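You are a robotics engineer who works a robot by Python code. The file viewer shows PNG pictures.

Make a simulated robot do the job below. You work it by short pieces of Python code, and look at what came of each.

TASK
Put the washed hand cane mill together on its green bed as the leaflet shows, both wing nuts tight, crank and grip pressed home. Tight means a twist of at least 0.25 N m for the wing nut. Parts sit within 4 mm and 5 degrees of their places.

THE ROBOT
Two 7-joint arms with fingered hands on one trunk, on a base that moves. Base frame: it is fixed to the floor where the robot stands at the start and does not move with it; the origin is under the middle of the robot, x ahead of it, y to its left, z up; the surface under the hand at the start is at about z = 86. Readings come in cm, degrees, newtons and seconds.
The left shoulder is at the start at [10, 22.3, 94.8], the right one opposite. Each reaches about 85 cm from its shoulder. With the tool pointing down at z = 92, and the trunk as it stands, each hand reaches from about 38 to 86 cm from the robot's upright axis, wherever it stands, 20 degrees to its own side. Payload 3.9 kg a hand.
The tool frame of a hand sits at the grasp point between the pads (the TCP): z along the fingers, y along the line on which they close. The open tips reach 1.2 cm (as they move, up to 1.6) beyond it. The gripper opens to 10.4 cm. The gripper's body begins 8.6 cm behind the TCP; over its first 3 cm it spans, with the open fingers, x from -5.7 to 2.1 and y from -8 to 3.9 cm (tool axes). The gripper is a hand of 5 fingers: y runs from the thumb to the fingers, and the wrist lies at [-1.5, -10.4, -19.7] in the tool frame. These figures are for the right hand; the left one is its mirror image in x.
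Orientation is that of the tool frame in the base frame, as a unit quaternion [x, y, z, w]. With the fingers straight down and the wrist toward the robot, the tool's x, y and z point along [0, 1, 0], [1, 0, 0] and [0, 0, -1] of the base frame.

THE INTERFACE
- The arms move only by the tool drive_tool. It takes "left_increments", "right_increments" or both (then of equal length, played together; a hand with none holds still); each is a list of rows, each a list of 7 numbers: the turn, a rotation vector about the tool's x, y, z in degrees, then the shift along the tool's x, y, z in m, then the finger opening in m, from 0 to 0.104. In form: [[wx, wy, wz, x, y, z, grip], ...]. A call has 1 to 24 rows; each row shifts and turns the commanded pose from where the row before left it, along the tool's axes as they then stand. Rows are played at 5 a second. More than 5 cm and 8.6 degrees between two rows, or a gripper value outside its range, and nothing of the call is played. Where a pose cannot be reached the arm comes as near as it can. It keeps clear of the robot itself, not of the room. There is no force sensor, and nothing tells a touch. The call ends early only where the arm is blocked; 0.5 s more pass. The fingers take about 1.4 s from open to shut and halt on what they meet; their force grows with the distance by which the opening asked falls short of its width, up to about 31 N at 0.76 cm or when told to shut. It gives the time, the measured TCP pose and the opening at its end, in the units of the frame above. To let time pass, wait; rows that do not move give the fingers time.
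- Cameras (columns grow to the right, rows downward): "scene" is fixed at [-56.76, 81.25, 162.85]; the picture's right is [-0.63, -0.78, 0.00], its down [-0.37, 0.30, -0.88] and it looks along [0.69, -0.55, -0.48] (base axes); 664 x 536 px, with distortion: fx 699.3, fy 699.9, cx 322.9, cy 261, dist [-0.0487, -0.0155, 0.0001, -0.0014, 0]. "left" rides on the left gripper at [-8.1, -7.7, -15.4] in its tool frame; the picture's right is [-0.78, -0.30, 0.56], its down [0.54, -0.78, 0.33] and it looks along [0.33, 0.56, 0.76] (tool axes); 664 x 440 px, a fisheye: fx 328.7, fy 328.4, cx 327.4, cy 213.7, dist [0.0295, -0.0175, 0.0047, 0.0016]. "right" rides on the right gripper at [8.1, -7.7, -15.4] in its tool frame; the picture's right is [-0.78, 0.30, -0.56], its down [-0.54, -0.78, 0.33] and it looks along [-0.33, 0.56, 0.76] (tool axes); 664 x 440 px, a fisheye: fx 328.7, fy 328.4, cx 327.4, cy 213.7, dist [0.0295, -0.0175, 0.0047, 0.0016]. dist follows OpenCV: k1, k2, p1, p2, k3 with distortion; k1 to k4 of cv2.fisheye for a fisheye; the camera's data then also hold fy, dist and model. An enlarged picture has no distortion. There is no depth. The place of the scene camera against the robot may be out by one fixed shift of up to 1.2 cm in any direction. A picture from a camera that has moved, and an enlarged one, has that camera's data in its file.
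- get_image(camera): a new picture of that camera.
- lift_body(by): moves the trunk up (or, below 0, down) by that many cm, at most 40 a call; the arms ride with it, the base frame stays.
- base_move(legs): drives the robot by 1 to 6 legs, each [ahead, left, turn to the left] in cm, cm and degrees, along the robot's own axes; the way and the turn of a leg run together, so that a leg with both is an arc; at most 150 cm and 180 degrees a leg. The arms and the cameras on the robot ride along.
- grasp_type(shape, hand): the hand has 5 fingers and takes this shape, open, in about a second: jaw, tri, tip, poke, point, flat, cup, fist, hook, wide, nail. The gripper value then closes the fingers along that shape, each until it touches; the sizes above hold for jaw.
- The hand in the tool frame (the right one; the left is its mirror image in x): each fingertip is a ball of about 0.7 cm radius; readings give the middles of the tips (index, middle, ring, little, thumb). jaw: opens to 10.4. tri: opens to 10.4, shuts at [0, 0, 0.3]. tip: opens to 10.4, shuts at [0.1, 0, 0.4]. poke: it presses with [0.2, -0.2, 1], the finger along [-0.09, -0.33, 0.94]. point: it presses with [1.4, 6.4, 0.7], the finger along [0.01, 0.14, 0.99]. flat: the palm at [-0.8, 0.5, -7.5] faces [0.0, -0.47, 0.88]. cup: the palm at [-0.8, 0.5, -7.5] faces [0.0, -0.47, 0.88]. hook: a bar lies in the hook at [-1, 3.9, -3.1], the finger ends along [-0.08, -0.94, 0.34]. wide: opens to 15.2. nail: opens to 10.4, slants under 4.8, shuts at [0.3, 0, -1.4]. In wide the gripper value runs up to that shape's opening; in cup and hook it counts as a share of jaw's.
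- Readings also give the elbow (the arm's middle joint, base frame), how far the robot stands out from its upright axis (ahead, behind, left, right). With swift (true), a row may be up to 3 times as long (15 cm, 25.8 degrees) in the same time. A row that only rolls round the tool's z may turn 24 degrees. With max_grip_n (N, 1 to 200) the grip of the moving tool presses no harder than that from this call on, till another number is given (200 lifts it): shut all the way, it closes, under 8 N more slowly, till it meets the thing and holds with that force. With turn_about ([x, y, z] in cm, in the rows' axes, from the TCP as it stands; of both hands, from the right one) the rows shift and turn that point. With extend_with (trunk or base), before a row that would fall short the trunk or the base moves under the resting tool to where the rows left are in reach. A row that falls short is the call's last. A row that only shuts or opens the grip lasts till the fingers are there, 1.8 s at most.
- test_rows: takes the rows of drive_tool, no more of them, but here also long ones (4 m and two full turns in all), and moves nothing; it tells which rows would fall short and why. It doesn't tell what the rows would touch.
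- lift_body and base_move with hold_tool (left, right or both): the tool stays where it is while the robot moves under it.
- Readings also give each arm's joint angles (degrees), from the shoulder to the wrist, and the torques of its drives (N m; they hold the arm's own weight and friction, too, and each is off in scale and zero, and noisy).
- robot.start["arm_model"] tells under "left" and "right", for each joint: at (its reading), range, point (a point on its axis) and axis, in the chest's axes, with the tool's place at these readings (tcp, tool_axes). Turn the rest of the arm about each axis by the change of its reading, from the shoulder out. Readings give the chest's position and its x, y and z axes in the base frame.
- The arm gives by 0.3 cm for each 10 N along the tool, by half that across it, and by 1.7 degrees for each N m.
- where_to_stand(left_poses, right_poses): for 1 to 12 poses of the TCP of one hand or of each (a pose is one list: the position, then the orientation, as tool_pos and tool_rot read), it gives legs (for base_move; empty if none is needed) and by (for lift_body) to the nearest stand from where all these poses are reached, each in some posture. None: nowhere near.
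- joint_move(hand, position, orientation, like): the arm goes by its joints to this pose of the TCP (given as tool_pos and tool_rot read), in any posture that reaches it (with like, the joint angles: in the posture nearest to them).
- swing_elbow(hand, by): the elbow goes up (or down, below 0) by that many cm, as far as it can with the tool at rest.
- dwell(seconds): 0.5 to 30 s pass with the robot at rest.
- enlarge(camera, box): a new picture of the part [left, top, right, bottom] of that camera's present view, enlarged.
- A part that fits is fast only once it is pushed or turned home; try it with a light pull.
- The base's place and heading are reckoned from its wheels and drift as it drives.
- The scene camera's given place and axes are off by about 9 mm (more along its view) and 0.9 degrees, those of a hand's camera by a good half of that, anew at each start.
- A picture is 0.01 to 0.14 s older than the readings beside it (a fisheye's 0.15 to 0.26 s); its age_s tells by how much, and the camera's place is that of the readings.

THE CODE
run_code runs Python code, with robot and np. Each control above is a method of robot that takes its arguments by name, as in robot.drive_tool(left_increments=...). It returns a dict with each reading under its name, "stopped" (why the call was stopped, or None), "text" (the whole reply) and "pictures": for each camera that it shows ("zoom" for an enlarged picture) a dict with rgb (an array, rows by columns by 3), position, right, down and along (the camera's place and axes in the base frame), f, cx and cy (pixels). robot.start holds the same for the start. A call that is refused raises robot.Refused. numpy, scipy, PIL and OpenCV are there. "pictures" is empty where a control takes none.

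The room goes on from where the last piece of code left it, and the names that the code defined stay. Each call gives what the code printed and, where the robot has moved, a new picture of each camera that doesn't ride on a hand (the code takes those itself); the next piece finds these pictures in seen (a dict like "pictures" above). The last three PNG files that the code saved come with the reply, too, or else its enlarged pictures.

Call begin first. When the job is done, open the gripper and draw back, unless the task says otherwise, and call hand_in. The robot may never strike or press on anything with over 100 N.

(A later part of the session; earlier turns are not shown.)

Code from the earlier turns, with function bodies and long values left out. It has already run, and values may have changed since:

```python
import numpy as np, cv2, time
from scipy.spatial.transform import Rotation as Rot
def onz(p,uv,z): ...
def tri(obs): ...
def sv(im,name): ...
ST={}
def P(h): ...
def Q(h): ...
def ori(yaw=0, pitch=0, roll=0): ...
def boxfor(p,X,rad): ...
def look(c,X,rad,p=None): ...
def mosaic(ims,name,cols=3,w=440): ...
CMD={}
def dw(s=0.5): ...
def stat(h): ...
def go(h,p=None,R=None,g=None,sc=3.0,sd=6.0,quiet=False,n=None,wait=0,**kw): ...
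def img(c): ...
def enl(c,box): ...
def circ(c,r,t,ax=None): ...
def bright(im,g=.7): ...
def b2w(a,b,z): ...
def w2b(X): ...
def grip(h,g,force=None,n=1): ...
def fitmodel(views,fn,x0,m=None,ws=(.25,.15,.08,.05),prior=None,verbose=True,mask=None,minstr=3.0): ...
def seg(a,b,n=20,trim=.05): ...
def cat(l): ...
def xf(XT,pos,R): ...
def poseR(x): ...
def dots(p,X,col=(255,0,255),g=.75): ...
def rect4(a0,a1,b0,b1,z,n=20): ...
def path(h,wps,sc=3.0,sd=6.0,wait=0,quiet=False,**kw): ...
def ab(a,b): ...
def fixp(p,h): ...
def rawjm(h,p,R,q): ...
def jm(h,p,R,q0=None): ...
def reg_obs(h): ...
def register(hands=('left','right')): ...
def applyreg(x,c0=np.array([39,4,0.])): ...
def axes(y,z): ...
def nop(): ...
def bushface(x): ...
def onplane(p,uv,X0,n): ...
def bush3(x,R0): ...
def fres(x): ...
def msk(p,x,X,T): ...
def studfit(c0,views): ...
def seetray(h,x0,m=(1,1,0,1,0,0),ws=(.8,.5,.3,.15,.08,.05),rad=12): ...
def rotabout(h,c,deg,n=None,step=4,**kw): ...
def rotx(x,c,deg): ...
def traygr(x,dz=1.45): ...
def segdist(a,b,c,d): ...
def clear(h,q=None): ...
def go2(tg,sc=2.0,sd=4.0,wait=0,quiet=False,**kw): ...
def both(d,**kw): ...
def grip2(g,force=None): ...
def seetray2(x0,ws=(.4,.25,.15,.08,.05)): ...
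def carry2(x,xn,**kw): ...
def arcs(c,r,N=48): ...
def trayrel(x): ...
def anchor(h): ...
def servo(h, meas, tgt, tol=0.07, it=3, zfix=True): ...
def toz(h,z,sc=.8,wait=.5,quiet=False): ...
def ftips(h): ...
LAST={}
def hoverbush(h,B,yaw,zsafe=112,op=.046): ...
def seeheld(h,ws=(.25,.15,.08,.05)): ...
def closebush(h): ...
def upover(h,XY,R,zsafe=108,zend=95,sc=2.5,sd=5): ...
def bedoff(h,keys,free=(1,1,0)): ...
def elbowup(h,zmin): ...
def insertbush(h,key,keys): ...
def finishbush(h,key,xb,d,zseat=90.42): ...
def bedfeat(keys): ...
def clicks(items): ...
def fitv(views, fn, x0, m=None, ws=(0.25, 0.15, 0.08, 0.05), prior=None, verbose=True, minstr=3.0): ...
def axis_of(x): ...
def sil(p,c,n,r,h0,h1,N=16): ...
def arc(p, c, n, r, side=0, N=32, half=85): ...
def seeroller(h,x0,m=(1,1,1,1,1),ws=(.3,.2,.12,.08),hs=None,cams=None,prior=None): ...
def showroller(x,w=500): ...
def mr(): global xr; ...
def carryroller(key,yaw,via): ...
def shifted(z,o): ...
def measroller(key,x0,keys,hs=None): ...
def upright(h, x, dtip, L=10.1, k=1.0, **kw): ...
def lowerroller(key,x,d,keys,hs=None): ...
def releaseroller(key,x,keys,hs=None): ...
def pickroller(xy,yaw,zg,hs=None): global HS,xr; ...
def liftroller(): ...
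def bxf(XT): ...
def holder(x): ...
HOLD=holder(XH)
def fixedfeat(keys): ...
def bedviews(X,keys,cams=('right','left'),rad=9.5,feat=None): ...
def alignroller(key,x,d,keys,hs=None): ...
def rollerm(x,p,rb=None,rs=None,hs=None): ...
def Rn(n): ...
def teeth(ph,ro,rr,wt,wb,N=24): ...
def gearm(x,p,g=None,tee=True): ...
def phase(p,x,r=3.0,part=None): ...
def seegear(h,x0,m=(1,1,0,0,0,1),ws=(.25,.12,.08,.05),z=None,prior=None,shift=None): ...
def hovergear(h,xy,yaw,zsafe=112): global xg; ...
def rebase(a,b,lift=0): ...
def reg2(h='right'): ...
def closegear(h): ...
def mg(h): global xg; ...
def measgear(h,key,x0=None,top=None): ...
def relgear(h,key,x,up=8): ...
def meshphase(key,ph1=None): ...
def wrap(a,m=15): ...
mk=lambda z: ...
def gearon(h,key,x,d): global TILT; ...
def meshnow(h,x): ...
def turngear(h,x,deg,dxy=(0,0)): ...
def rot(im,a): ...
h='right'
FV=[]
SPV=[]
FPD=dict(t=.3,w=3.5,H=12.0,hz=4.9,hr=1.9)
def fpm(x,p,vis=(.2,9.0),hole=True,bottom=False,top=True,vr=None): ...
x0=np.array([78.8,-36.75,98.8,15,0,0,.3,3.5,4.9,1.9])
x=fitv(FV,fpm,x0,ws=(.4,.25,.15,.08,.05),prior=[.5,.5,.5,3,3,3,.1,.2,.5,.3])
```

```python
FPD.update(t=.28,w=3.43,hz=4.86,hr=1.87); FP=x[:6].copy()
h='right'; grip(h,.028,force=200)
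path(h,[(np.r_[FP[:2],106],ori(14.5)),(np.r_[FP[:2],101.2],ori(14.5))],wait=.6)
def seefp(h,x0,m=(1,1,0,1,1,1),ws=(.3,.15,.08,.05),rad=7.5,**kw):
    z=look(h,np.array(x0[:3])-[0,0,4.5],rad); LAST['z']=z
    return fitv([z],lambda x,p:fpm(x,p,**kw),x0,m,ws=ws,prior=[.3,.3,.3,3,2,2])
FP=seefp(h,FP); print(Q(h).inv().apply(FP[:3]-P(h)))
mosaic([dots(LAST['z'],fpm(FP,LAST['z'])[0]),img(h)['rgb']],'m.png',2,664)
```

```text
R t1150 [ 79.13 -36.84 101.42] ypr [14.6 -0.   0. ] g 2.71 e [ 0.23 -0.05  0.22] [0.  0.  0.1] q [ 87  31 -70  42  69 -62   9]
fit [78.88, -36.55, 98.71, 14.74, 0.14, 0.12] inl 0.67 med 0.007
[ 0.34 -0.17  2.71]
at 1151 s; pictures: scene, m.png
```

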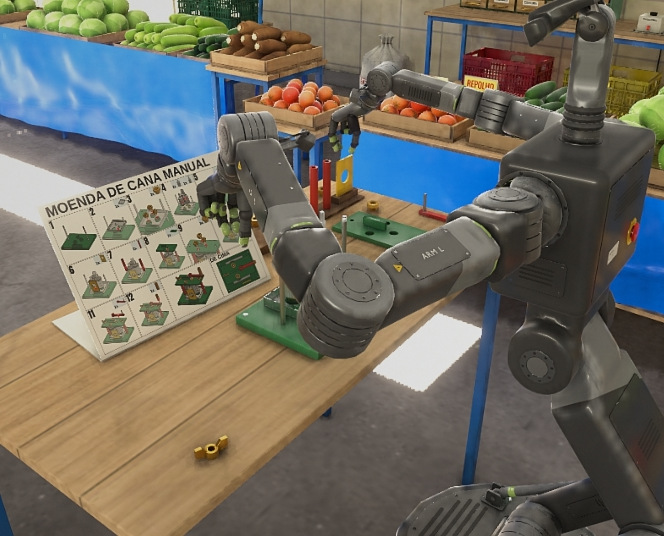

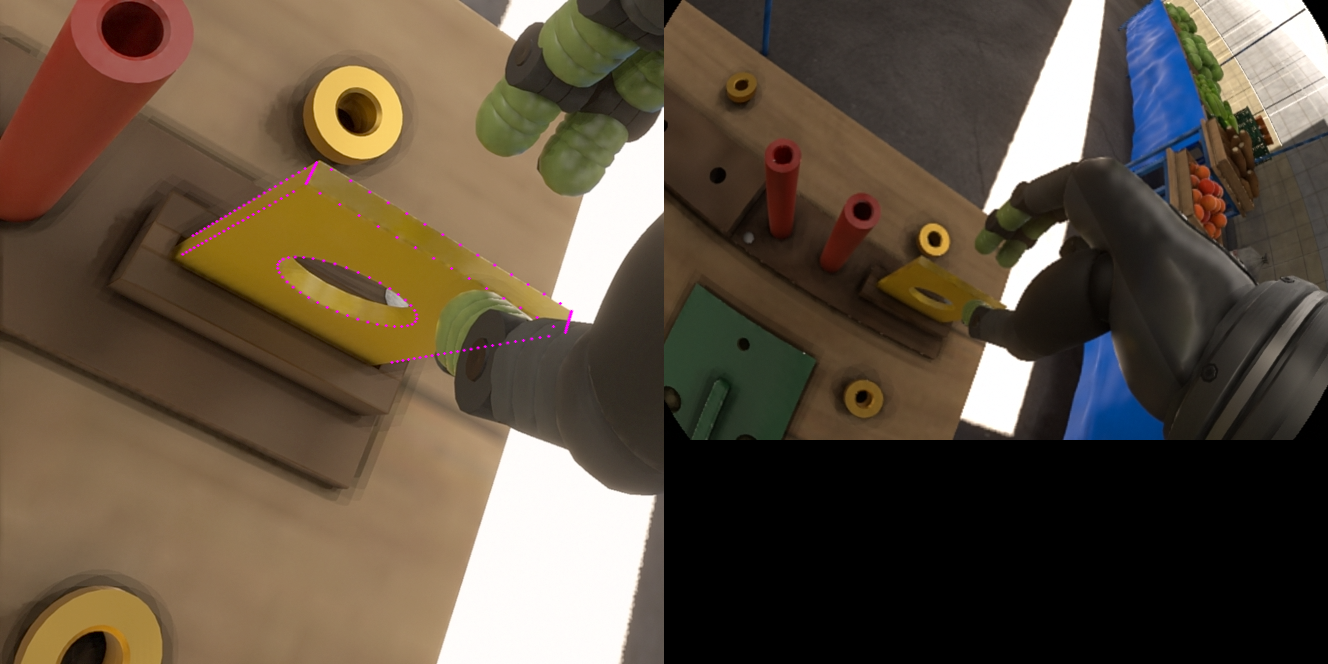

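```python
go(h,np.r_[CMD[h][0][:2]+(FP[:2]-P(h)[:2])*.8,CMD[h][0][2]+97.9-P(h)[2]],sc=.8,wait=.6)
def m():
    global FP
    FP=seefp(h,FP,vis=(.2,8.5)); return FP[:3]
servo(h,m,[0,0],tol=.1,it=2); stat(h)
grip(h,.012,force=4); grip(h,0,force=5); dw(); print(ST[h+'_grip_width'],ftips(h))
FP2=seefp(h,FP,m=(1,1,1,1,1,1)); print(Q(h).inv().apply(FP2[:3]-P(h)))
sv(dots(LAST['z'],fpm(FP2,LAST['z'])[0]),'m.png')
```

```text
R t1153 [ 78.82 -36.61  97.86] ypr [14.6 -0.   0. ] g 2.71 e [ 0.11 -0.05  0.18] [0.  0.  0.1] q [ 83  32 -70  44  68 -59  10]
fit [78.82, -36.49, 98.71, 14.29, 0.55, 0.39] inl 0.33 med 0.005
  servo [0.11 0.04]
fit [78.97, -36.68, 98.71, 14.15, 0.46, 0.04] inl 0.57 med 0.008
  servo [-0.25  0.17]
fit [78.82, -36.66, 98.71, 14.76, 0.24, 0.16] inl 0.55 med 0.008
  servo [ 0.05 -0.12]
R t1155 [ 78.95 -36.68  97.83] ypr [14.6 -0.   0. ] g 2.71 e [ 0.03 -0.04  0.15] [0.  0.  0.1] q [ 83  32 -70  43  68 -59  10]
0.0 [[0.86, 0.69, 0.33], [-0.72, 0.71, 0.39], [0.0, -1.01, 0.24]]
fit [78.62, -36.74, 98.63, 14.19, -0.8, 0.2] inl 0.53 med 0.008
[ 0.02 -0.33 -0.78]
at 1157 s; pictures: scene, m.png
```

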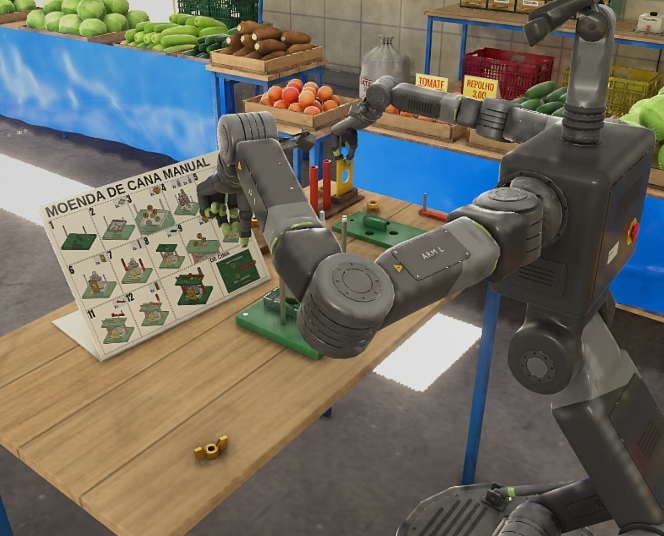

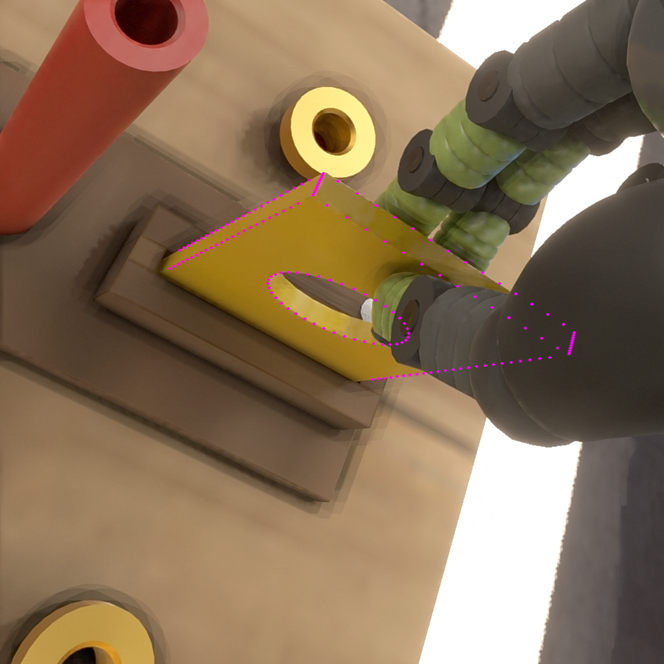

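```python
grip(h,0,force=8); dw(); print(ST[h+'_grip_width'],ftips(h))
go(h,CMD[h][0]+[-.1,-.02,1.2],sc=.3,wait=.5)
FP2=seefp(h,FP2+[0,0,1.2,0,0,0],m=(1,1,1,1,1,1)); print(Q(h).inv().apply(FP2[:3]-P(h)))
sv(dots(LAST['z'],fpm(FP2,LAST['z'])[0]),'m.png')
```

```text
0.08 [[0.86, 0.69, 0.33], [-0.81, 0.54, 0.36], [0.0, -1.01, 0.24]]
R t1160 [ 78.9  -36.76  98.87] ypr [14.6 -0.   0. ] g 0.14 e [ 0.08 -0.1  -0.01] [0.  0.  0.1] q [ 84  32 -70  44  68 -60  10]
fit [78.58, -36.92, 99.87, 13.69, -1.57, 1.47] inl 0.51 med 0.006
[-0.08 -0.35 -1.  ]
at 1160 s; pictures: scene, m.png
```

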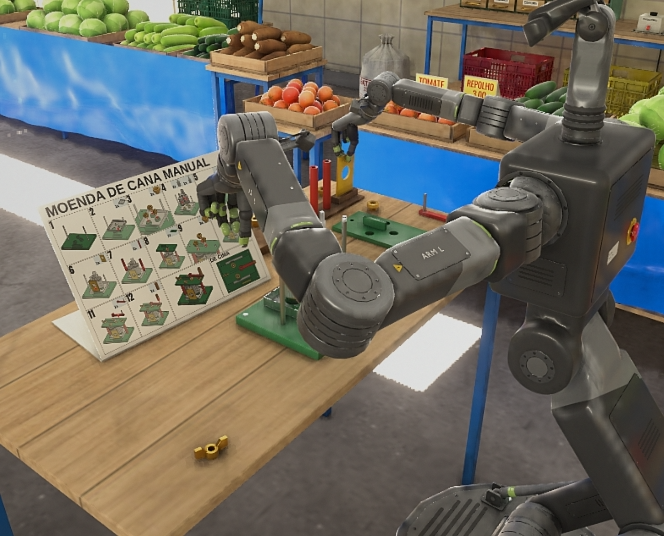

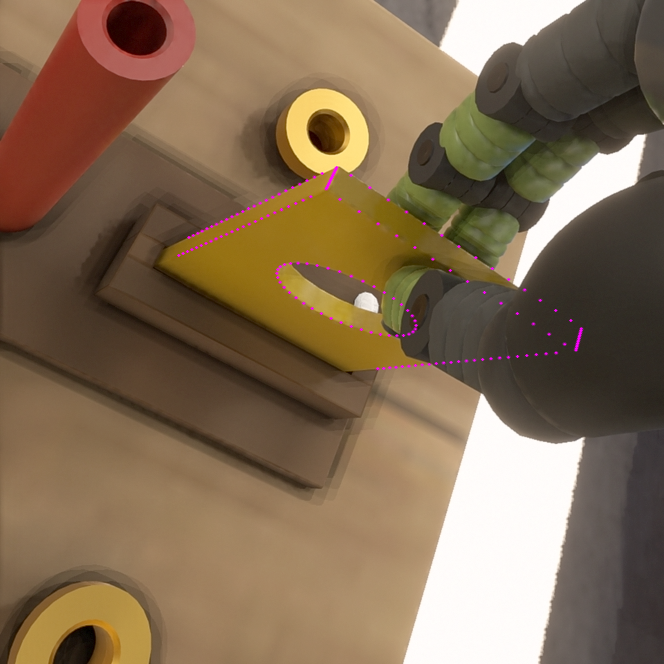

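```python
go(h,CMD[h][0]+[0.1,0.1,2.0],sc=.4,wait=.5)
go(h,CMD[h][0]+[0,0,3.0],sc=1,wait=.5)
FP2=seefp(h,np.r_[P(h)+Q(h).apply([-.08,-.33,-1.]),14,0,0],m=(1,1,1,1,1,1),vis=(.2,11.3),ws=(.5,.3,.15,.08,.05)); print(Q(h).inv().apply(FP2[:3]-P(h)),ftips(h))
sv(dots(LAST['z'],fpm(FP2,LAST['z'],vis=(.2,11.8),bottom=True)[0]),'m.png')
```

```text
R t1162 [ 78.91 -36.65 100.93] ypr [14.6 -0.   0. ] g 0.15 e [-0.01 -0.09  0.05] [0.  0.  0.1] q [ 86  32 -69  43  68 -62  10]
R t1164 [ 78.95 -36.61 103.96] ypr [14.6 -0.   0. ] g 0.12 e [ 0.03 -0.05  0.08] [0.  0.  0.1] q [ 89  31 -68  43  68 -65   9]
fit [78.67, -36.8, 104.89, 10.78, 1.36, 1.04] inl 0.68 med 0.009
[-0.12 -0.32 -0.93] [[0.88, 0.68, 0.39], [-0.88, 0.53, 0.36], [0.0, -1.01, 0.24]]
at 1164 s; pictures: scene, m.png
```

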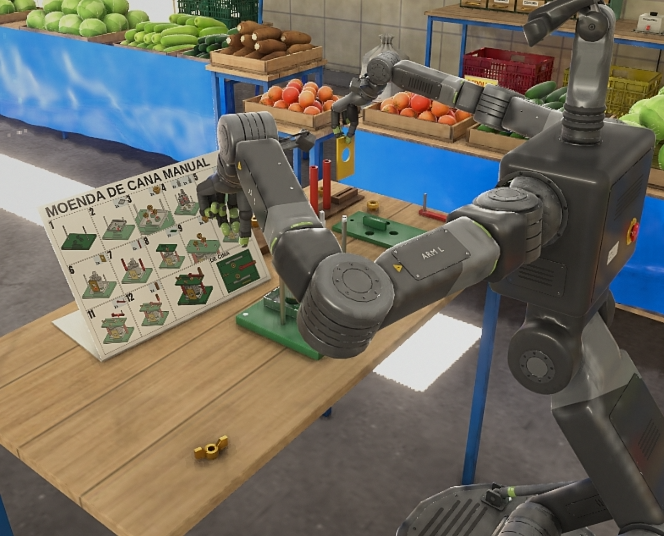

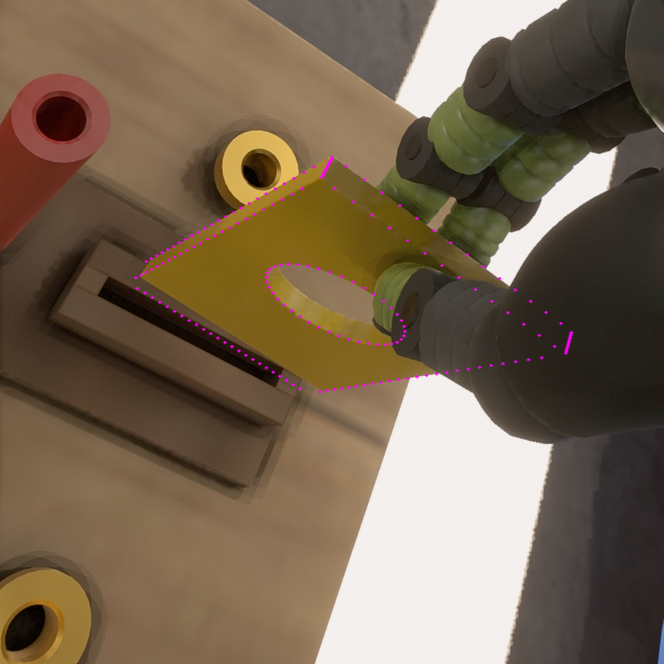

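```python
IHf=(Q(h).inv().apply(FP2[:3]-P(h)),Q(h).inv()*poseR(FP2))
R=ori(17.6)
path('left',[(np.r_[ab(37,22),104],ori(-5))],wait=.5)
path(h,[(np.r_[CMD[h][0][:2],108],CMD[h][1]),(np.r_[ab(50,-54),108],R),(np.r_[ab(32,-34),107],R),(np.r_[ab(29.5,-20),106],R),(b2w(-8.4,-2.4,104),R)],sc=2.2,wait=.7)
print(clear(h),ST['left_elbow'],ST['right_elbow'])
def pose_in(h,IH):
    Rw=Q(h)*IH[1]; e=Rw.as_euler('ZYX',degrees=True); return np.r_[P(h)+Q(h).apply(IH[0]),e]
zz=bedviews(b2w(-8.65,-2.49,96),(),rad=9.5)
x0=np.r_[pose_in(h,IHf),.28,3.43,4.86,1.87,11.5]
x=fitv(zz,lambda x,p:fpm(x,p,vis=(.2,11.2),bottom=True),x0,ws=(.4,.25,.15,.08,.05),prior=[.4,.4,.3,3,3,3,.05,.1,.2,.1,.4])
mosaic([dots(z,fpm(x,z,vis=(.2,11.2),bottom=True)[0]) for z in zz],'m.png',2,664)
```

```text
L t1165 [ 30.47  30.51 104.17] ypr [-5.3 -0.2 -0. ] g 3.76 e [-0.08  0.18  0.17] [ 0.   0.2 -0.3] q [ 76  96 -66 112  96 -60  -2]
R t1177 [ 31.59  -0.24 104.11] ypr [17.4 -0.2  0. ] g 0.06 e [ 0.12 -0.14  0.11] [-0.   0.2 -0.2] q [105  -5 -90 109  67 -97 109]
({'L': [26.5, 21.3, 23.1], 'R': [21.7, 17.9, 20.6]}, 'elbow z 126') [ -9.95  32.44 120.31] [ 38.57 -30.43 126.24]
   right bed off [ 0.03 -0.19  0.01] 0.50
   left bed off [-0.02 -0.03  0.13] 0.43
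fit [31.26, -0.17, 105.12, 14.85, 2.58, 2.22, 0.26, 3.41, 4.26, 1.82, 10.93] inl 0.34 med 0.011
at 1177 s; pictures: scene, m.png
```

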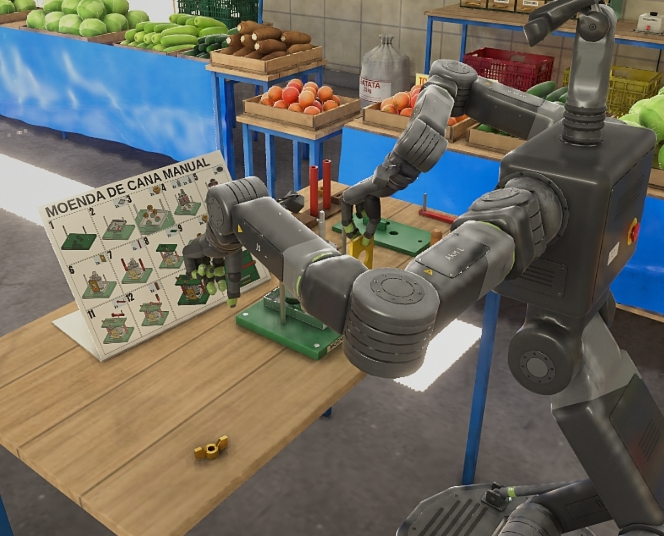

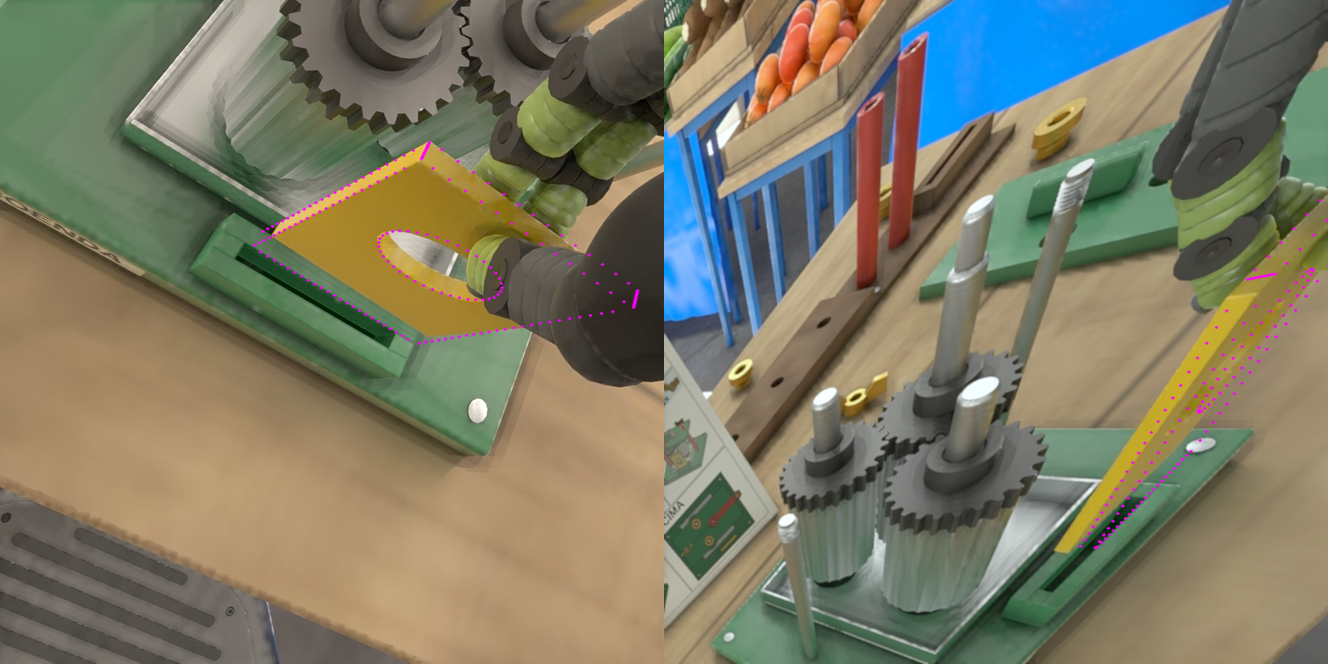

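```python
for nm,a,b in [('nl',(420,160),(590,294)),('fl',(429,143),(565,296)),('bl',(272,236),(406,553))]:
    X,e=tri([(zz[0],a),(zz[1],b)]); print(nm,X,w2b(X),e)
x0=np.r_[31.45,-.2,104.7,14,-.5,2,.28,3.43,4.8,1.87,11.5]
x=fitv(zz,lambda x,p:fpm(x,p,vis=(.2,11.2),bottom=True),x0,ws=(.5,.4,.25,.15,.08,.05),prior=[.4,.4,.3,3,3,3,.05,.1,.2,.1,.4])
mosaic([dots(z,fpm(x,z,vis=(.2,11.2),bottom=True)[0]) for z in zz],'m.png',2,664)
```

```text
nl [ 30.37   2.97 104.74] [ -8.72   0.85 104.74] [0.039, 0.039]
fl [ 30.83   3.09 104.79] [ -8.25   0.86 104.79] [0.032, 0.032]
bl [30.52  3.01 93.36] [-8.56  0.85 93.36] [0.059, 0.059]
fit [31.3, -0.28, 104.83, 12.42, -1.42, -0.22, 0.29, 3.45, 4.94, 1.89, 11.41] inl 0.63 med 0.006
at 1177 s; pictures: m.png
```

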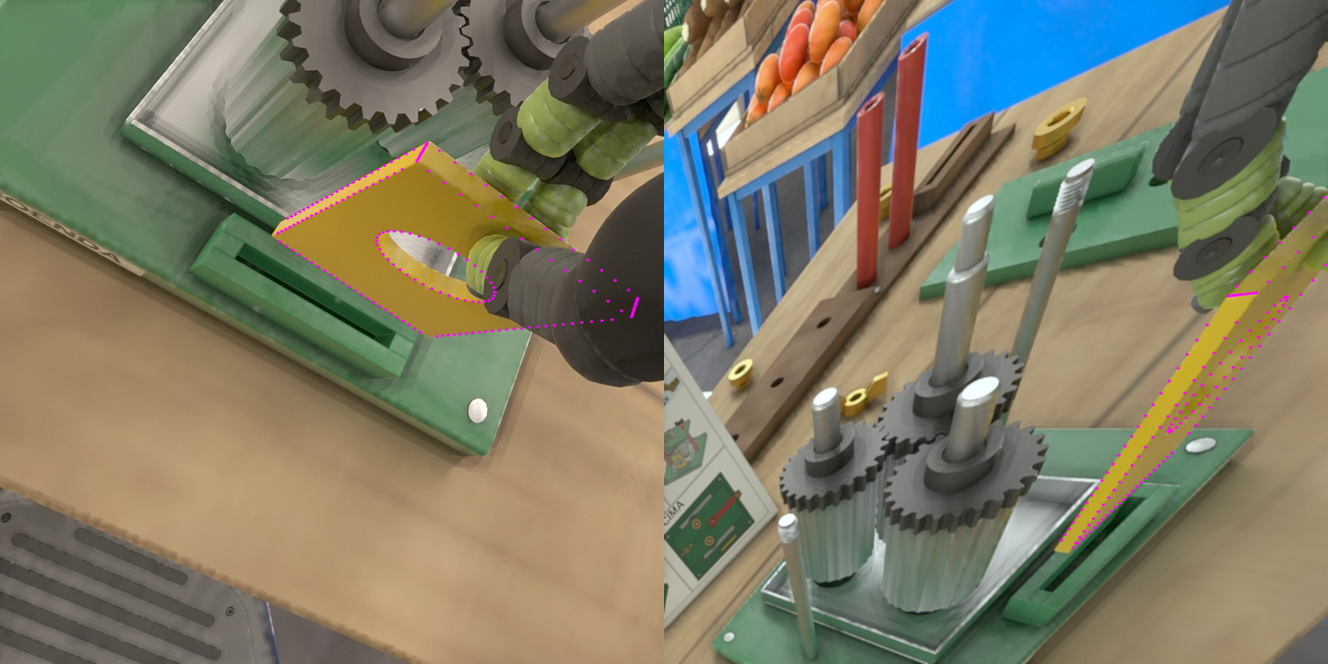

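```python
FPD.update(t=.29,w=3.45,hz=4.94,hr=1.89,H=11.41); x=x[:6].copy()
SLOT=b2w(-8.65,-2.49,90.27)
def fpbot(x): return x[:3]+poseR(x).apply([0,0,-FPD['H']])
def movepart(h,x,loc,tgt,Rt,k=1.,sc=.5,sd=1.5,wait=.7):
    # x: pose now (6); loc: a point of the part in its own axes; bring it to tgt and the part to orientation Rt
    Rn=poseR(x); D=Rot.from_rotvec(k*(Rt*Rn.inv()).as_rotvec()) if Rt is not None else Rot.identity(); c=x[:3]+Rn.apply(loc)
    go(h,D.apply(CMD[h][0]-c)+tgt,D*CMD[h][1],sc=sc,sd=sd,wait=wait,quiet=True)
    R2=D*Rn; return np.r_[tgt-R2.apply(loc),R2.as_euler('ZYX',degrees=True)]
RB=Rot.from_euler('z',14.06,degrees=True)
def measfp(x0,vis=11.2,bottom=True):
    zz=bedviews(b2w(-8.65,-2.49,x0[2]-7.5),(),rad=8.5); LAST['zz']=zz
    x=fitv(zz,lambda x,p:fpm(x,p,vis=(.2,vis),bottom=bottom),x0,ws=(.35,.25,.15,.08,.05),prior=[.4,.4,.3,3,3,3])
    print('  bottom',w2b(fpbot(x))-[-8.65,-2.49,90.27]); mosaic([dots(z,fpm(x,z,vis=(.2,vis),bottom=bottom)[0]) for z in zz],'m.png',2,664); return x
x=movepart(h,x,[0,0,-FPD['H']],SLOT+[0,0,.7],RB); x=measfp(x)
```

```text
right bed off [-0.17 -0.13  0.07] 0.20
   left bed off [-0.03 -0.02  0.15] 0.28
fit [31.23, -0.15, 102.35, 14.06, -0.42, -1.39] inl 0.24 med 0.018
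  bottom [ 0.09 -0.18  0.67]
at 1179 s; pictures: scene, m.png
```

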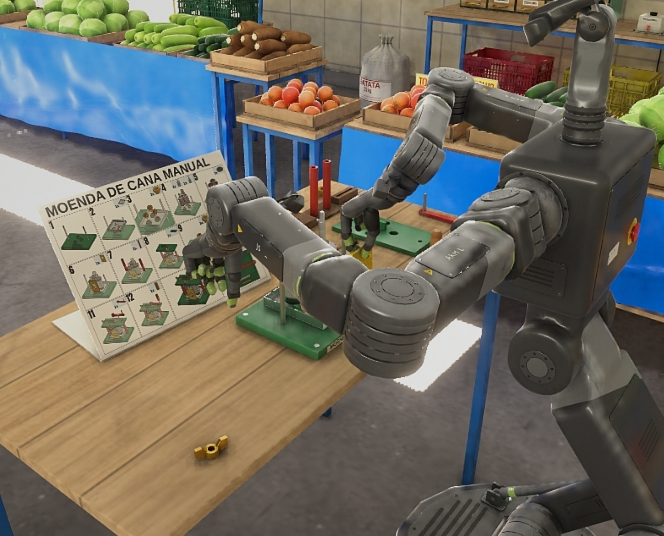

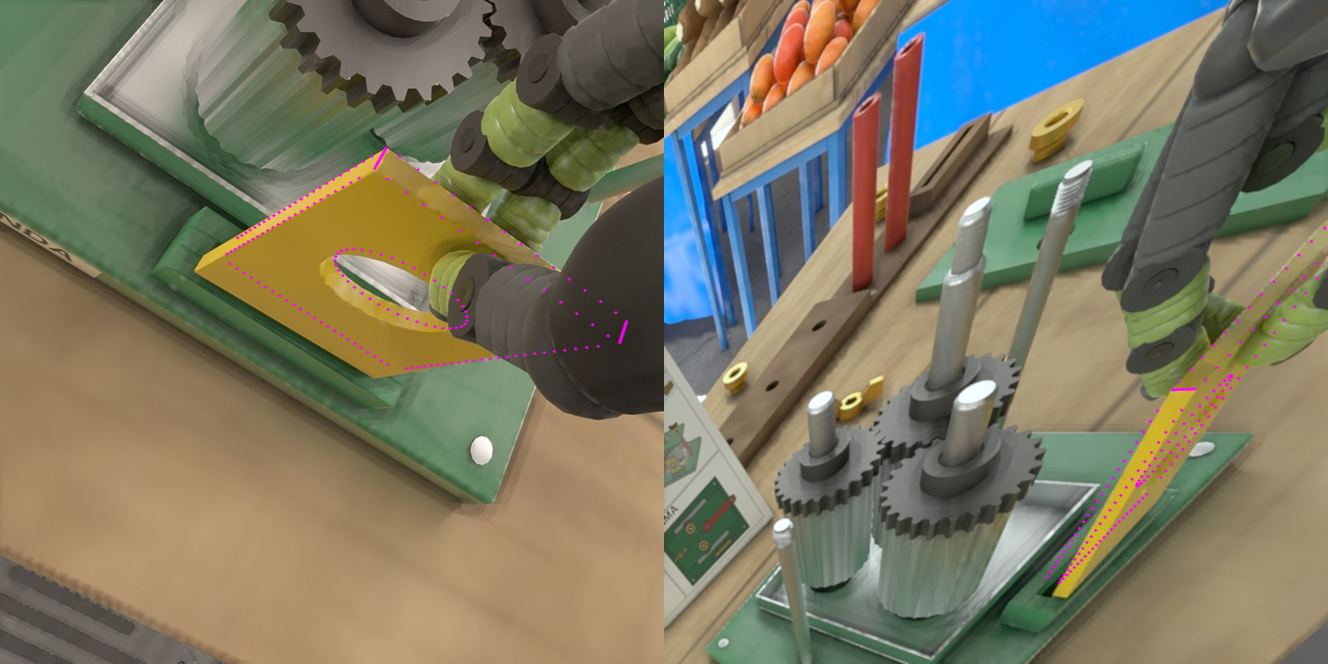

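```python
def fit_multi(zz,fn,x0,vars_,ws=(.35,.25,.15,.08,.05),prior=None,m=None):
    best=None
    for dv in vars_:
        xx=fitv(zz,fn,np.array(x0)+dv,m,ws=ws,prior=prior,verbose=False); s=fitv.inl if hasattr(fitv,'inl') else fitmodel.inl
        if best is None or s>best[0]: best=(s,xx)
    print('  best',best[1].round(2),round(best[0],2)); return best[1]
print(hasattr(fitv,'inl'))
ims=[]
for i in range(6):
    z=enl('left',boxfor(img('left'),SLOT+[-.8,3.3,.7],2.5)); ims.append(z['rgb']); print(ST['time_s'],ftips(h)); dw()
mosaic(ims,'m.png',3,400)
```

```text
True
1179.1 [[0.99, 0.81, 0.38], [-0.98, 0.61, 0.52], [-0.06, -0.89, 0.26]]
1179.6 [[0.92, 0.62, 0.43], [-0.83, 0.57, 0.41], [-0.02, -0.97, 0.24]]
1180.1 [[0.92, 0.62, 0.43], [-0.83, 0.57, 0.41], [-0.02, -0.97, 0.24]]
1180.6 [[0.92, 0.62, 0.43], [-0.83, 0.57, 0.41], [-0.02, -0.97, 0.24]]
1181.2 [[0.92, 0.62, 0.43], [-0.83, 0.57, 0.41], [-0.02, -0.97, 0.24]]
1181.7 [[0.92, 0.62, 0.43], [-0.83, 0.57, 0.41], [-0.02, -0.97, 0.24]]
at 1182 s; pictures: scene, m.png
```

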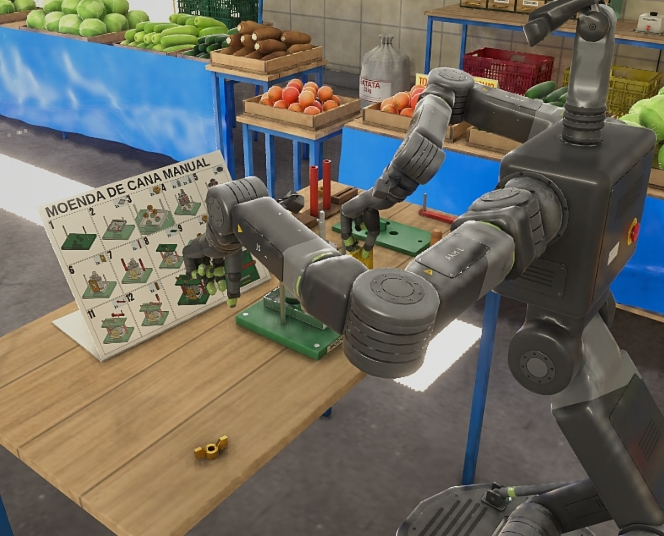

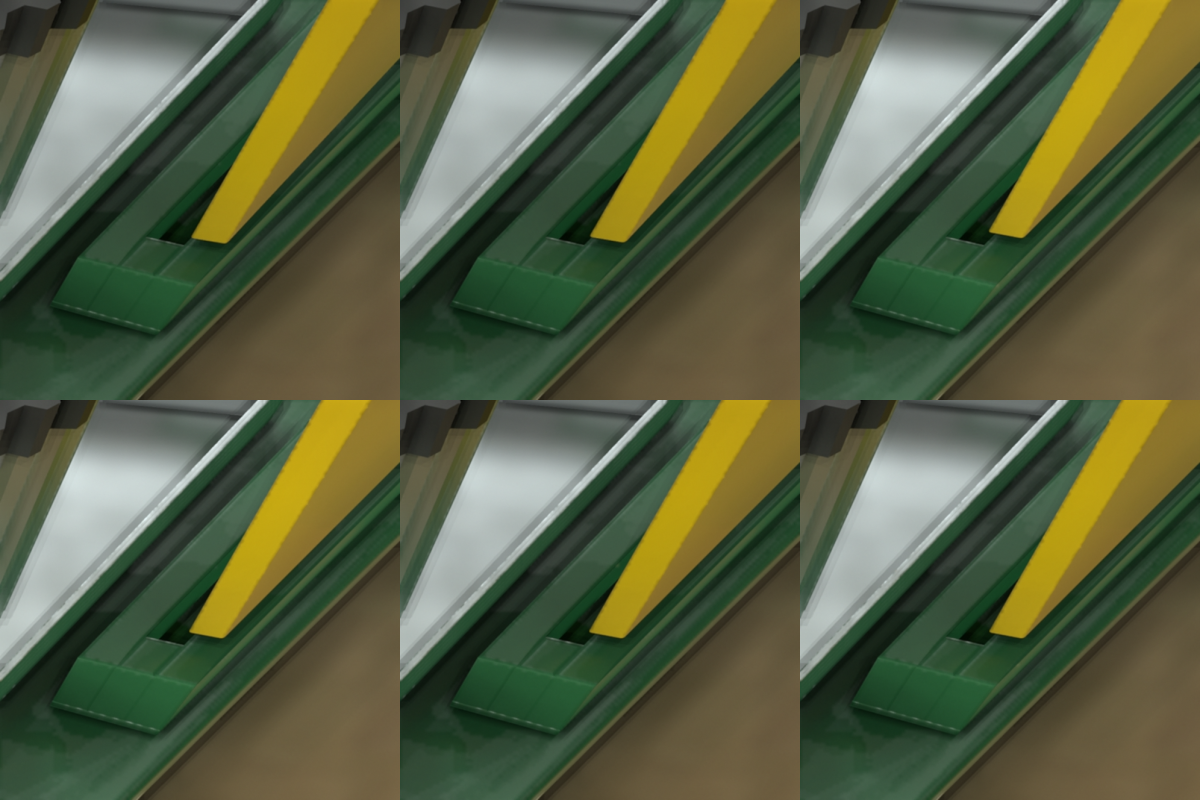

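```python
def measfp(x0,vis=11.2,bottom=True):
    zz=bedviews(b2w(-8.65,-2.49,x0[2]-7.5),(),rad=8.5); LAST['zz']=zz
    x=fit_multi(zz,lambda x,p:fpm(x,p,vis=(.2,vis),bottom=bottom),x0,[np.r_[0,0,0,0,a,b] for a,b in [(0,0),(2.5,0),(-2.5,0),(0,2),(0,-2),(2.5,2)]],prior=[.4,.4,.3,3,3,3])
    print('  bottom',w2b(fpbot(x))-[-8.65,-2.49,90.27]); mosaic([dots(z,np.vstack([fpm(x,z,vis=(.2,vis),bottom=bottom)[0],HOLD[0]])) for z in zz],'m.png',2,664); return x
x=measfp(x); stat(h)
```

```text
right bed off [-0.25  0.05  0.16] 0.16
   left bed off [-0.03 -0.03  0.14] 0.32
  best [ 31.38  -0.33 102.06  13.91   3.25   0.24] 0.59
  bottom [-0.54 -0.06  0.4 ]
R t1182 [ 31.36  -0.07 101.57] ypr [18.9 -1.5  0.5] g 0.0 e [-0.04 -0.    0.02] [ 0.1  0.1 -0.4] q [102  -5 -93 109  65 -94 109]
at 1182 s; pictures: m.png
```

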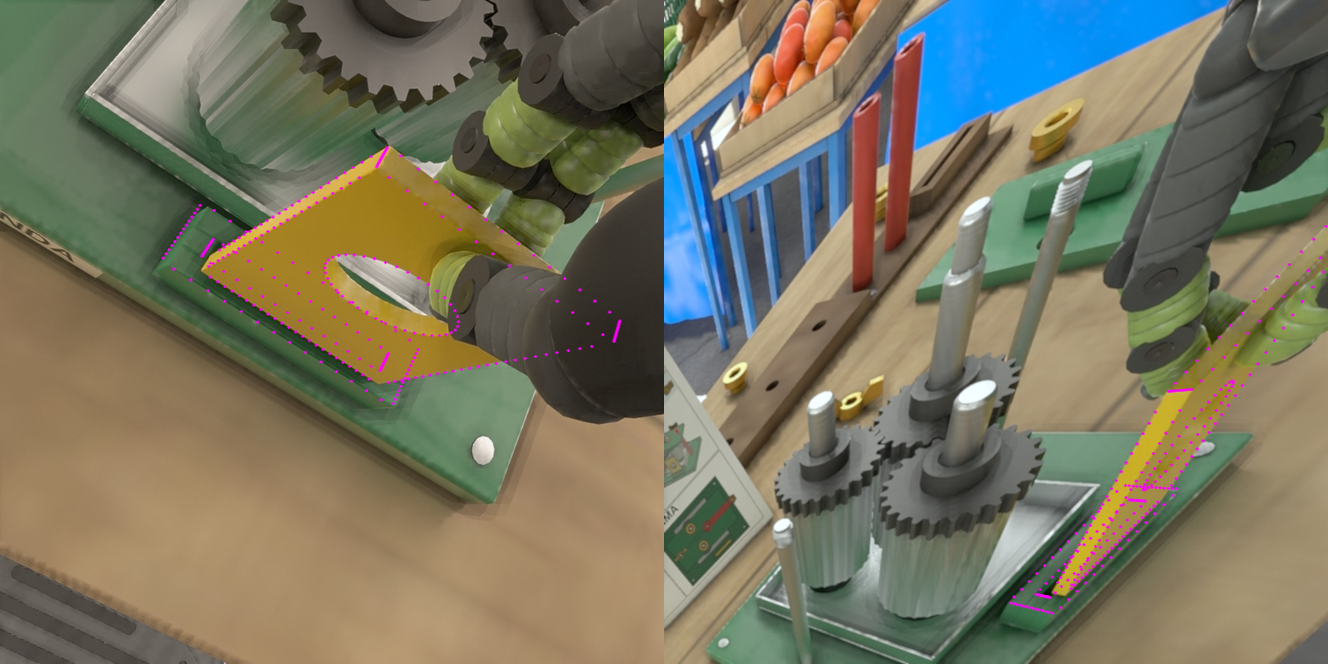

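```python
x=movepart(h,x,[0,0,-FPD['H']],SLOT+[0,0,.35],None,sc=.2,wait=1.0); x=measfp(x); stat(h); print(ftips(h))
```

```text
right bed off [-0.07 -0.02  0.11] 0.34
   left bed off [-0.02 -0.03  0.14] 0.34
  best [ 31.86  -0.02 102.24  15.58   2.35  -0.19] 0.67
  bottom [0.18 0.03 0.57]
R t1185 [ 32.     0.08 101.56] ypr [18.9 -1.5  0.5] g 0.08 e [ 0.1  -0.04  0.06] [ 0.1  0.1 -0.4] q [102  -4 -93 109  65 -94 108]
[[0.92, 0.62, 0.43], [-0.83, 0.57, 0.41], [-0.02, -0.97, 0.24]]
at 1185 s; pictures: scene, m.png
```

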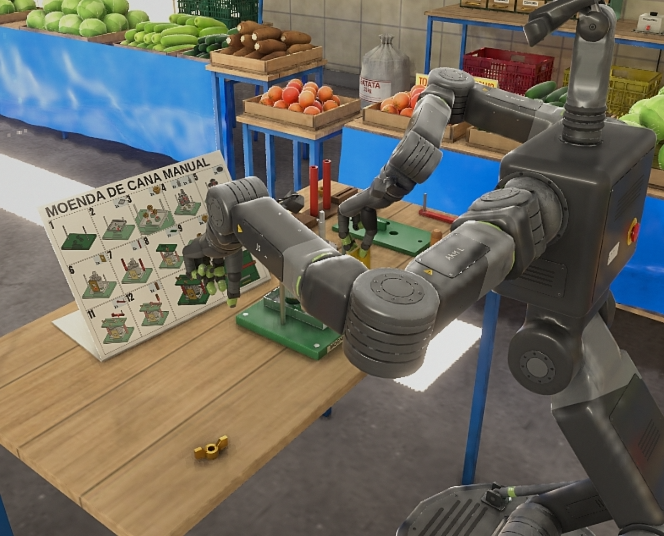

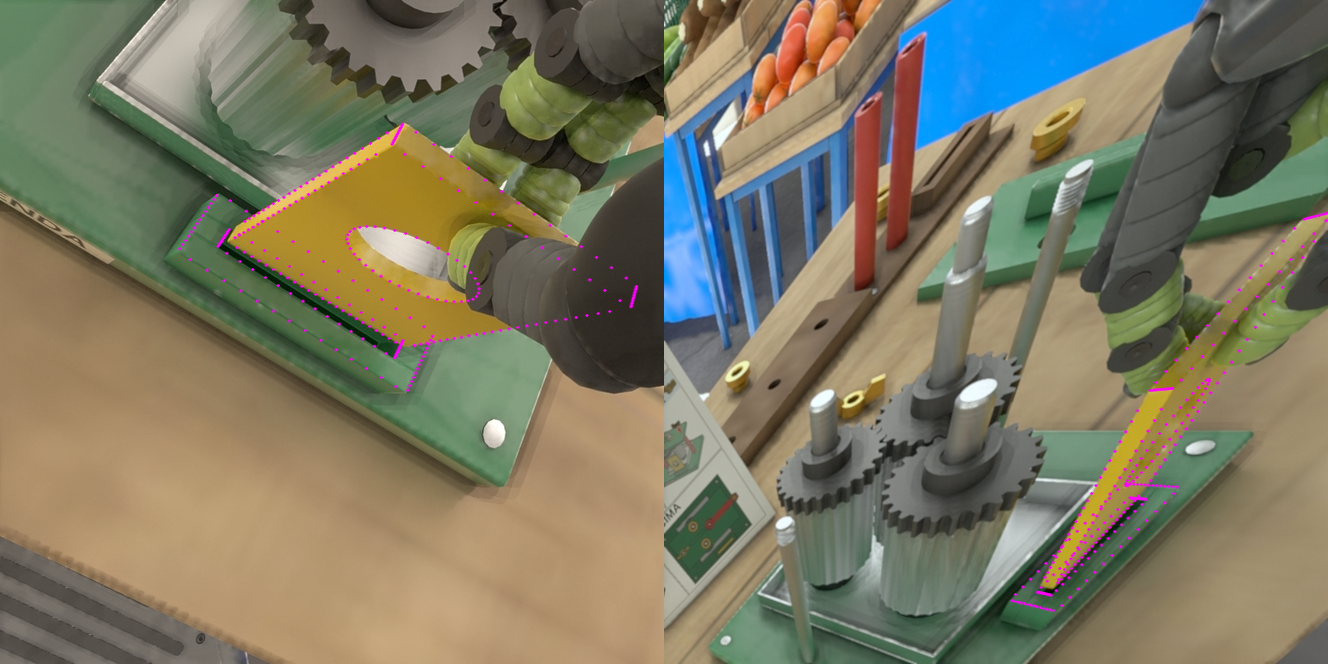

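```python
Rt=Rot.from_euler('ZYX',[14.3,x[4],0],degrees=True)
x=movepart(h,x,[0,0,-FPD['H']],SLOT+[0.03,0,.15],Rt,sc=.15,wait=1.0); x=measfp(x); stat(h); print(ftips(h))
```

```text
right bed off [ 0.08 -0.04  0.15] 0.25
   left bed off [-0.02 -0.03  0.14] 0.26
  best [ 31.67  -0.19 101.74  14.6    2.41  -0.11] 0.63
  bottom [-0.06 -0.06  0.07]
R t1187 [ 31.57   0.01 100.98] ypr [18.1 -1.4  0.4] g 0.08 e [-0.21  0.   -0.1 ] [-0.1 -0.   0.1] q [102  -5 -93 109  64 -94 109]
[[0.92, 0.62, 0.43], [-0.83, 0.57, 0.41], [-0.02, -0.97, 0.24]]
at 1187 s; pictures: scene, m.png
```

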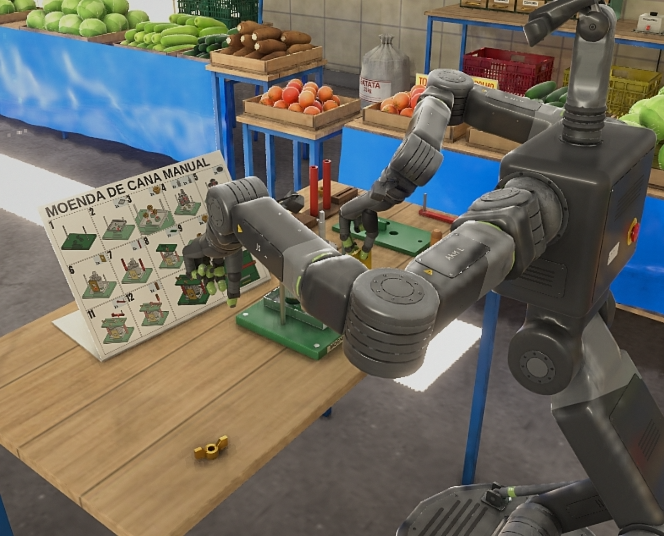

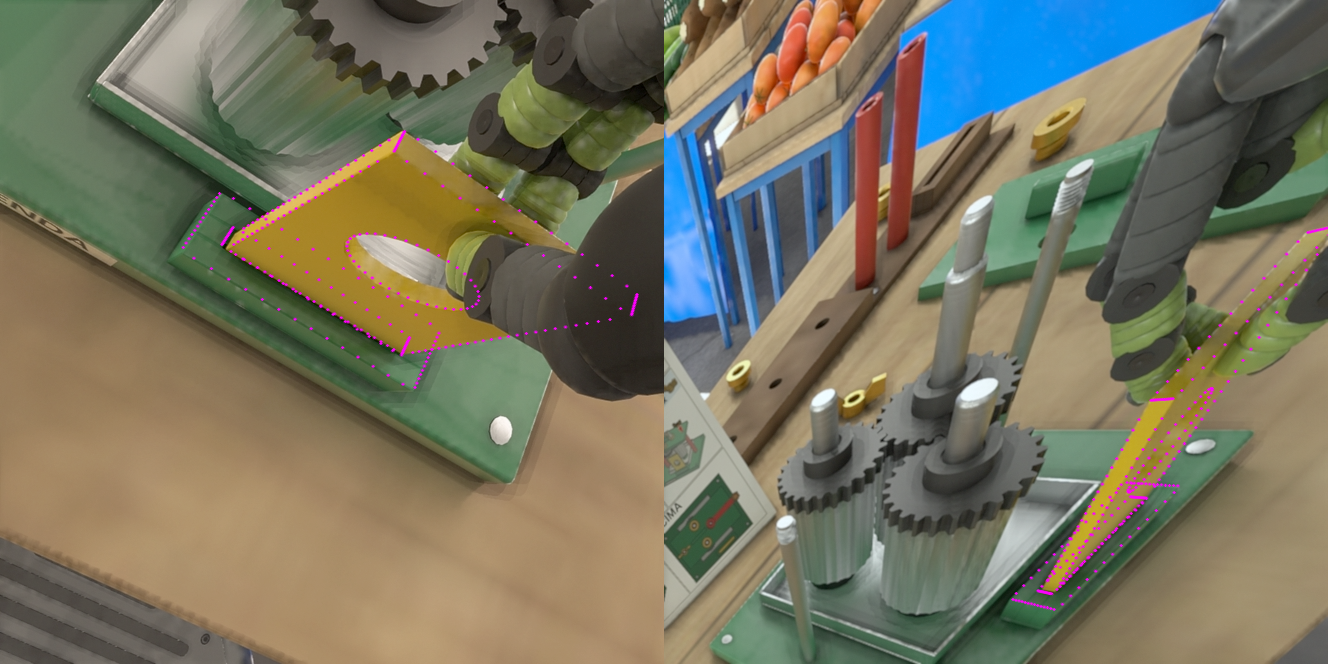

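```python
go(h,CMD[h][0]+[.05,.05,0],sc=.1,wait=.5,quiet=True); go(h,CMD[h][0]+[0,0,-.45],sc=.12,wait=.8); x[2]-=.45; x=measfp(x,vis=10.6,bottom=False); print(ftips(h))
```

```text
R t1190 [ 31.9    0.18 100.93] ypr [17.9 -1.2  0.5] g 0.01 e [0.07 0.12 0.3 ] [ 0.  -0.1 -0.1] q [101  -5 -93 108  64 -94 109]
   right bed off [-0.09 -0.12  0.21] 0.30
   left bed off [-0.02 -0.04  0.13] 0.24
  best [ 31.8    0.01 101.67  12.86   2.37  -0.17] 0.63
  bottom [ 0.13  0.09 -0.  ]
[[0.85, 0.65, 0.41], [-0.97, 0.6, 0.45], [0.0, -1.01, 0.35]]
at 1190 s; pictures: scene, m.png
```

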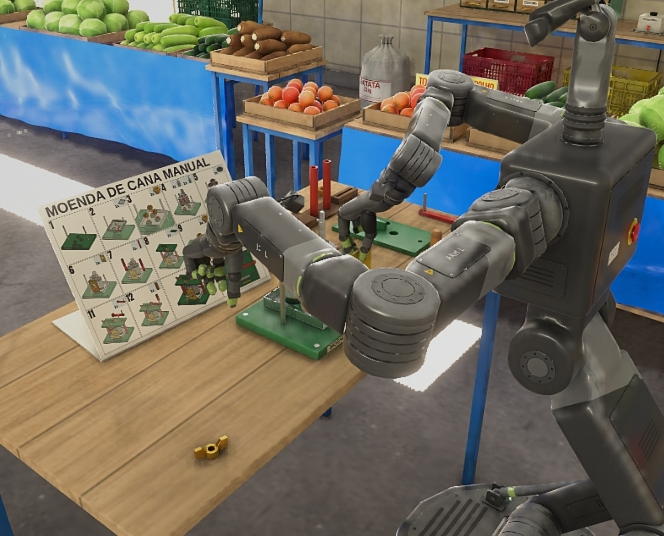

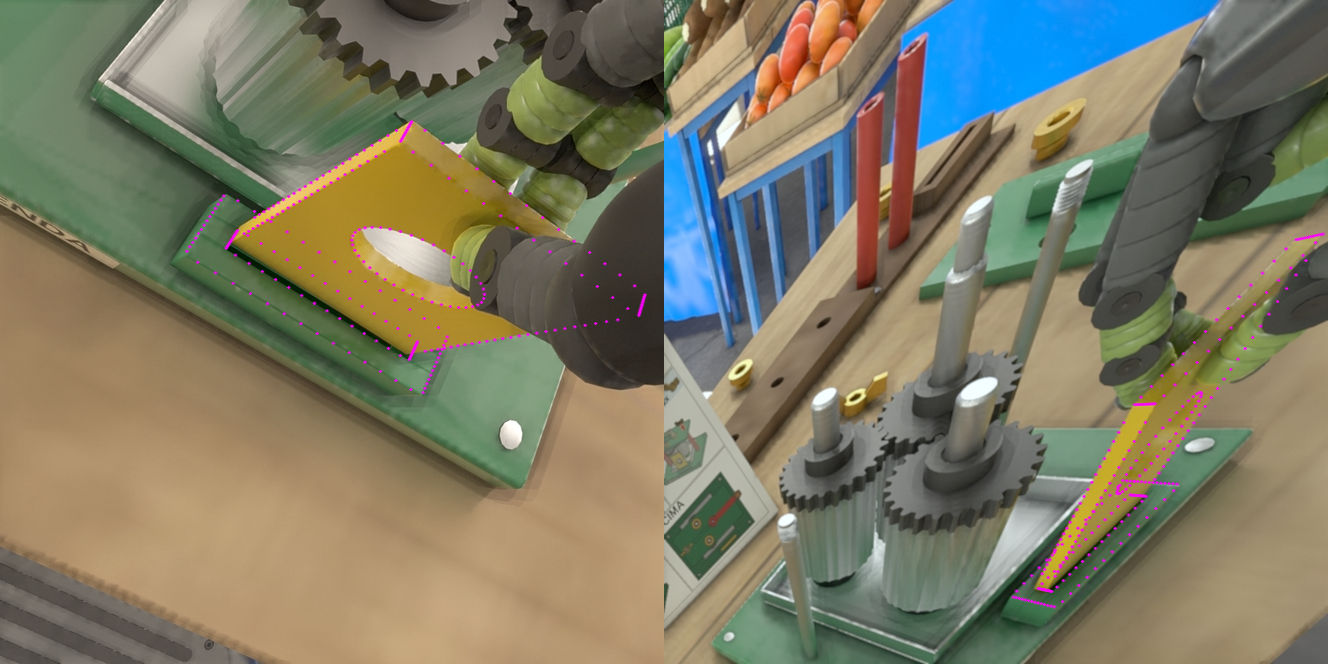

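```python
def measfp(x0,vis=11.2,bottom=True,multi=True):
    zz=bedviews(b2w(-8.65,-2.49,x0[2]-7.5),(),rad=8.5); LAST['zz']=zz
    x=fit_multi(zz,lambda x,p:fpm(x,p,vis=(.2,vis),bottom=bottom),x0,[np.r_[0,0,0,0,a,b] for a,b in ([(0,0),(2,0),(-2,0)] if multi else [(0,0)])],prior=[.4,.4,.3,3,3,3])
    print('  bottom',w2b(fpbot(x))-[-8.65,-2.49,90.27]); mosaic([dots(z,np.vstack([fpm(x,z,vis=(.2,vis),bottom=bottom)[0],HOLD[0]])) for z in zz],'m.png',2,664); return x
go(h,CMD[h][0]+[0,0,.5],sc=.15,wait=.8); x[2]+=.15; x=measfp(x)
for i in range(4):
    e=w2b(fpbot(x))-[-8.65,-2.49,90.27]
    if abs(e[0])<.04 and abs(e[1])<.07 and abs(x[3]-14.06)<.5: break
    Rt=Rot.from_euler('ZYX',[x[3]+.7*(14.06-x[3]),x[4],x[5]],degrees=True); b=fpbot(x)
    x=movepart(h,x,[0,0,-FPD['H']],b+.6*(np.r_[SLOT[:2],b[2]]-b),Rt,sc=.1,wait=.8); x=measfp(x); stat(h)
print(ftips(h))
```

```text
R t1191 [ 31.77   0.14 101.08] ypr [18.1 -1.4  0.4] g 0.01 e [-0.06  0.08 -0.05] [-0.1 -0.   0.1] q [101  -5 -93 108  64 -94 109]
   right bed off [-0.14 -0.03  0.31] 0.27
   left bed off [-0.01 -0.04  0.14] 0.26
  best [ 31.74  -0.16 101.68  13.76   2.27   0.59] 0.64
  bottom [0.04 0.09 0.01]
   right bed off [-0.1  -0.02  0.28] 0.22
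   left bed off [-0.02 -0.04  0.15] 0.23
  best [ 31.78  -0.22 101.6   13.85   2.46   1.02] 0.66
  bottom [ 0.03  0.1  -0.07]
R t1192 [ 31.77   0.14 101.07] ypr [18.1 -1.4  0.4] g 0.01 e [-0.04  0.14 -0.06] [-0.1 -0.  -0.1] q [101  -5 -93 108  64 -94 109]
   right bed off [ 0.08 -0.02 -0.05] 0.27
   left bed off [-0.03 -0.04  0.14] 0.22
  best [ 31.7   -0.21 101.79  13.89   2.36   0.8 ] 0.65
  bottom [-0.02  0.1   0.13]
R t1194 [ 31.84  -0.02 101.16] ypr [18.1 -1.4  0.4] g 0.01 e [0.03 0.04 0.03] [-0.1 -0.  -0.3] q [102  -5 -93 109  64 -95 109]
   right bed off [-0.01 -0.02  0.12] 0.24
   left bed off [-0.03 -0.01  0.16] 0.31
  best [ 31.68  -0.42 101.85  15.92   2.65   1.11] 0.66
  bottom [-0.16 -0.07  0.19]
R t1195 [ 31.76  -0.15 101.31] ypr [18.1 -1.4  0.4] g 0.01 e [-0.08 -0.04  0.18] [-0.1 -0.  -0.4] q [102  -5 -93 109  64 -95 109]
   right bed off [-0.01  0.01  0.14] 0.31
   left bed off [-0.03 -0.01  0.16] 0.28
  best [ 31.78  -0.35 101.83  14.16   2.1    0.32] 0.68
  bottom [ 0.07 -0.16  0.16]
R t1197 [ 31.9   -0.18 101.19] ypr [17.1 -1.3  0.3] g 0.01 e [-0.03 -0.11  0.06] [-0.2 -0.1 -0.1] q [102  -5 -93 109  64 -95 110]
[[0.85, 0.65, 0.41], [-0.89, 0.57, 0.37], [-0.03, -1.03, 0.33]]
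at 1197 s; pictures: scene, m.png
```

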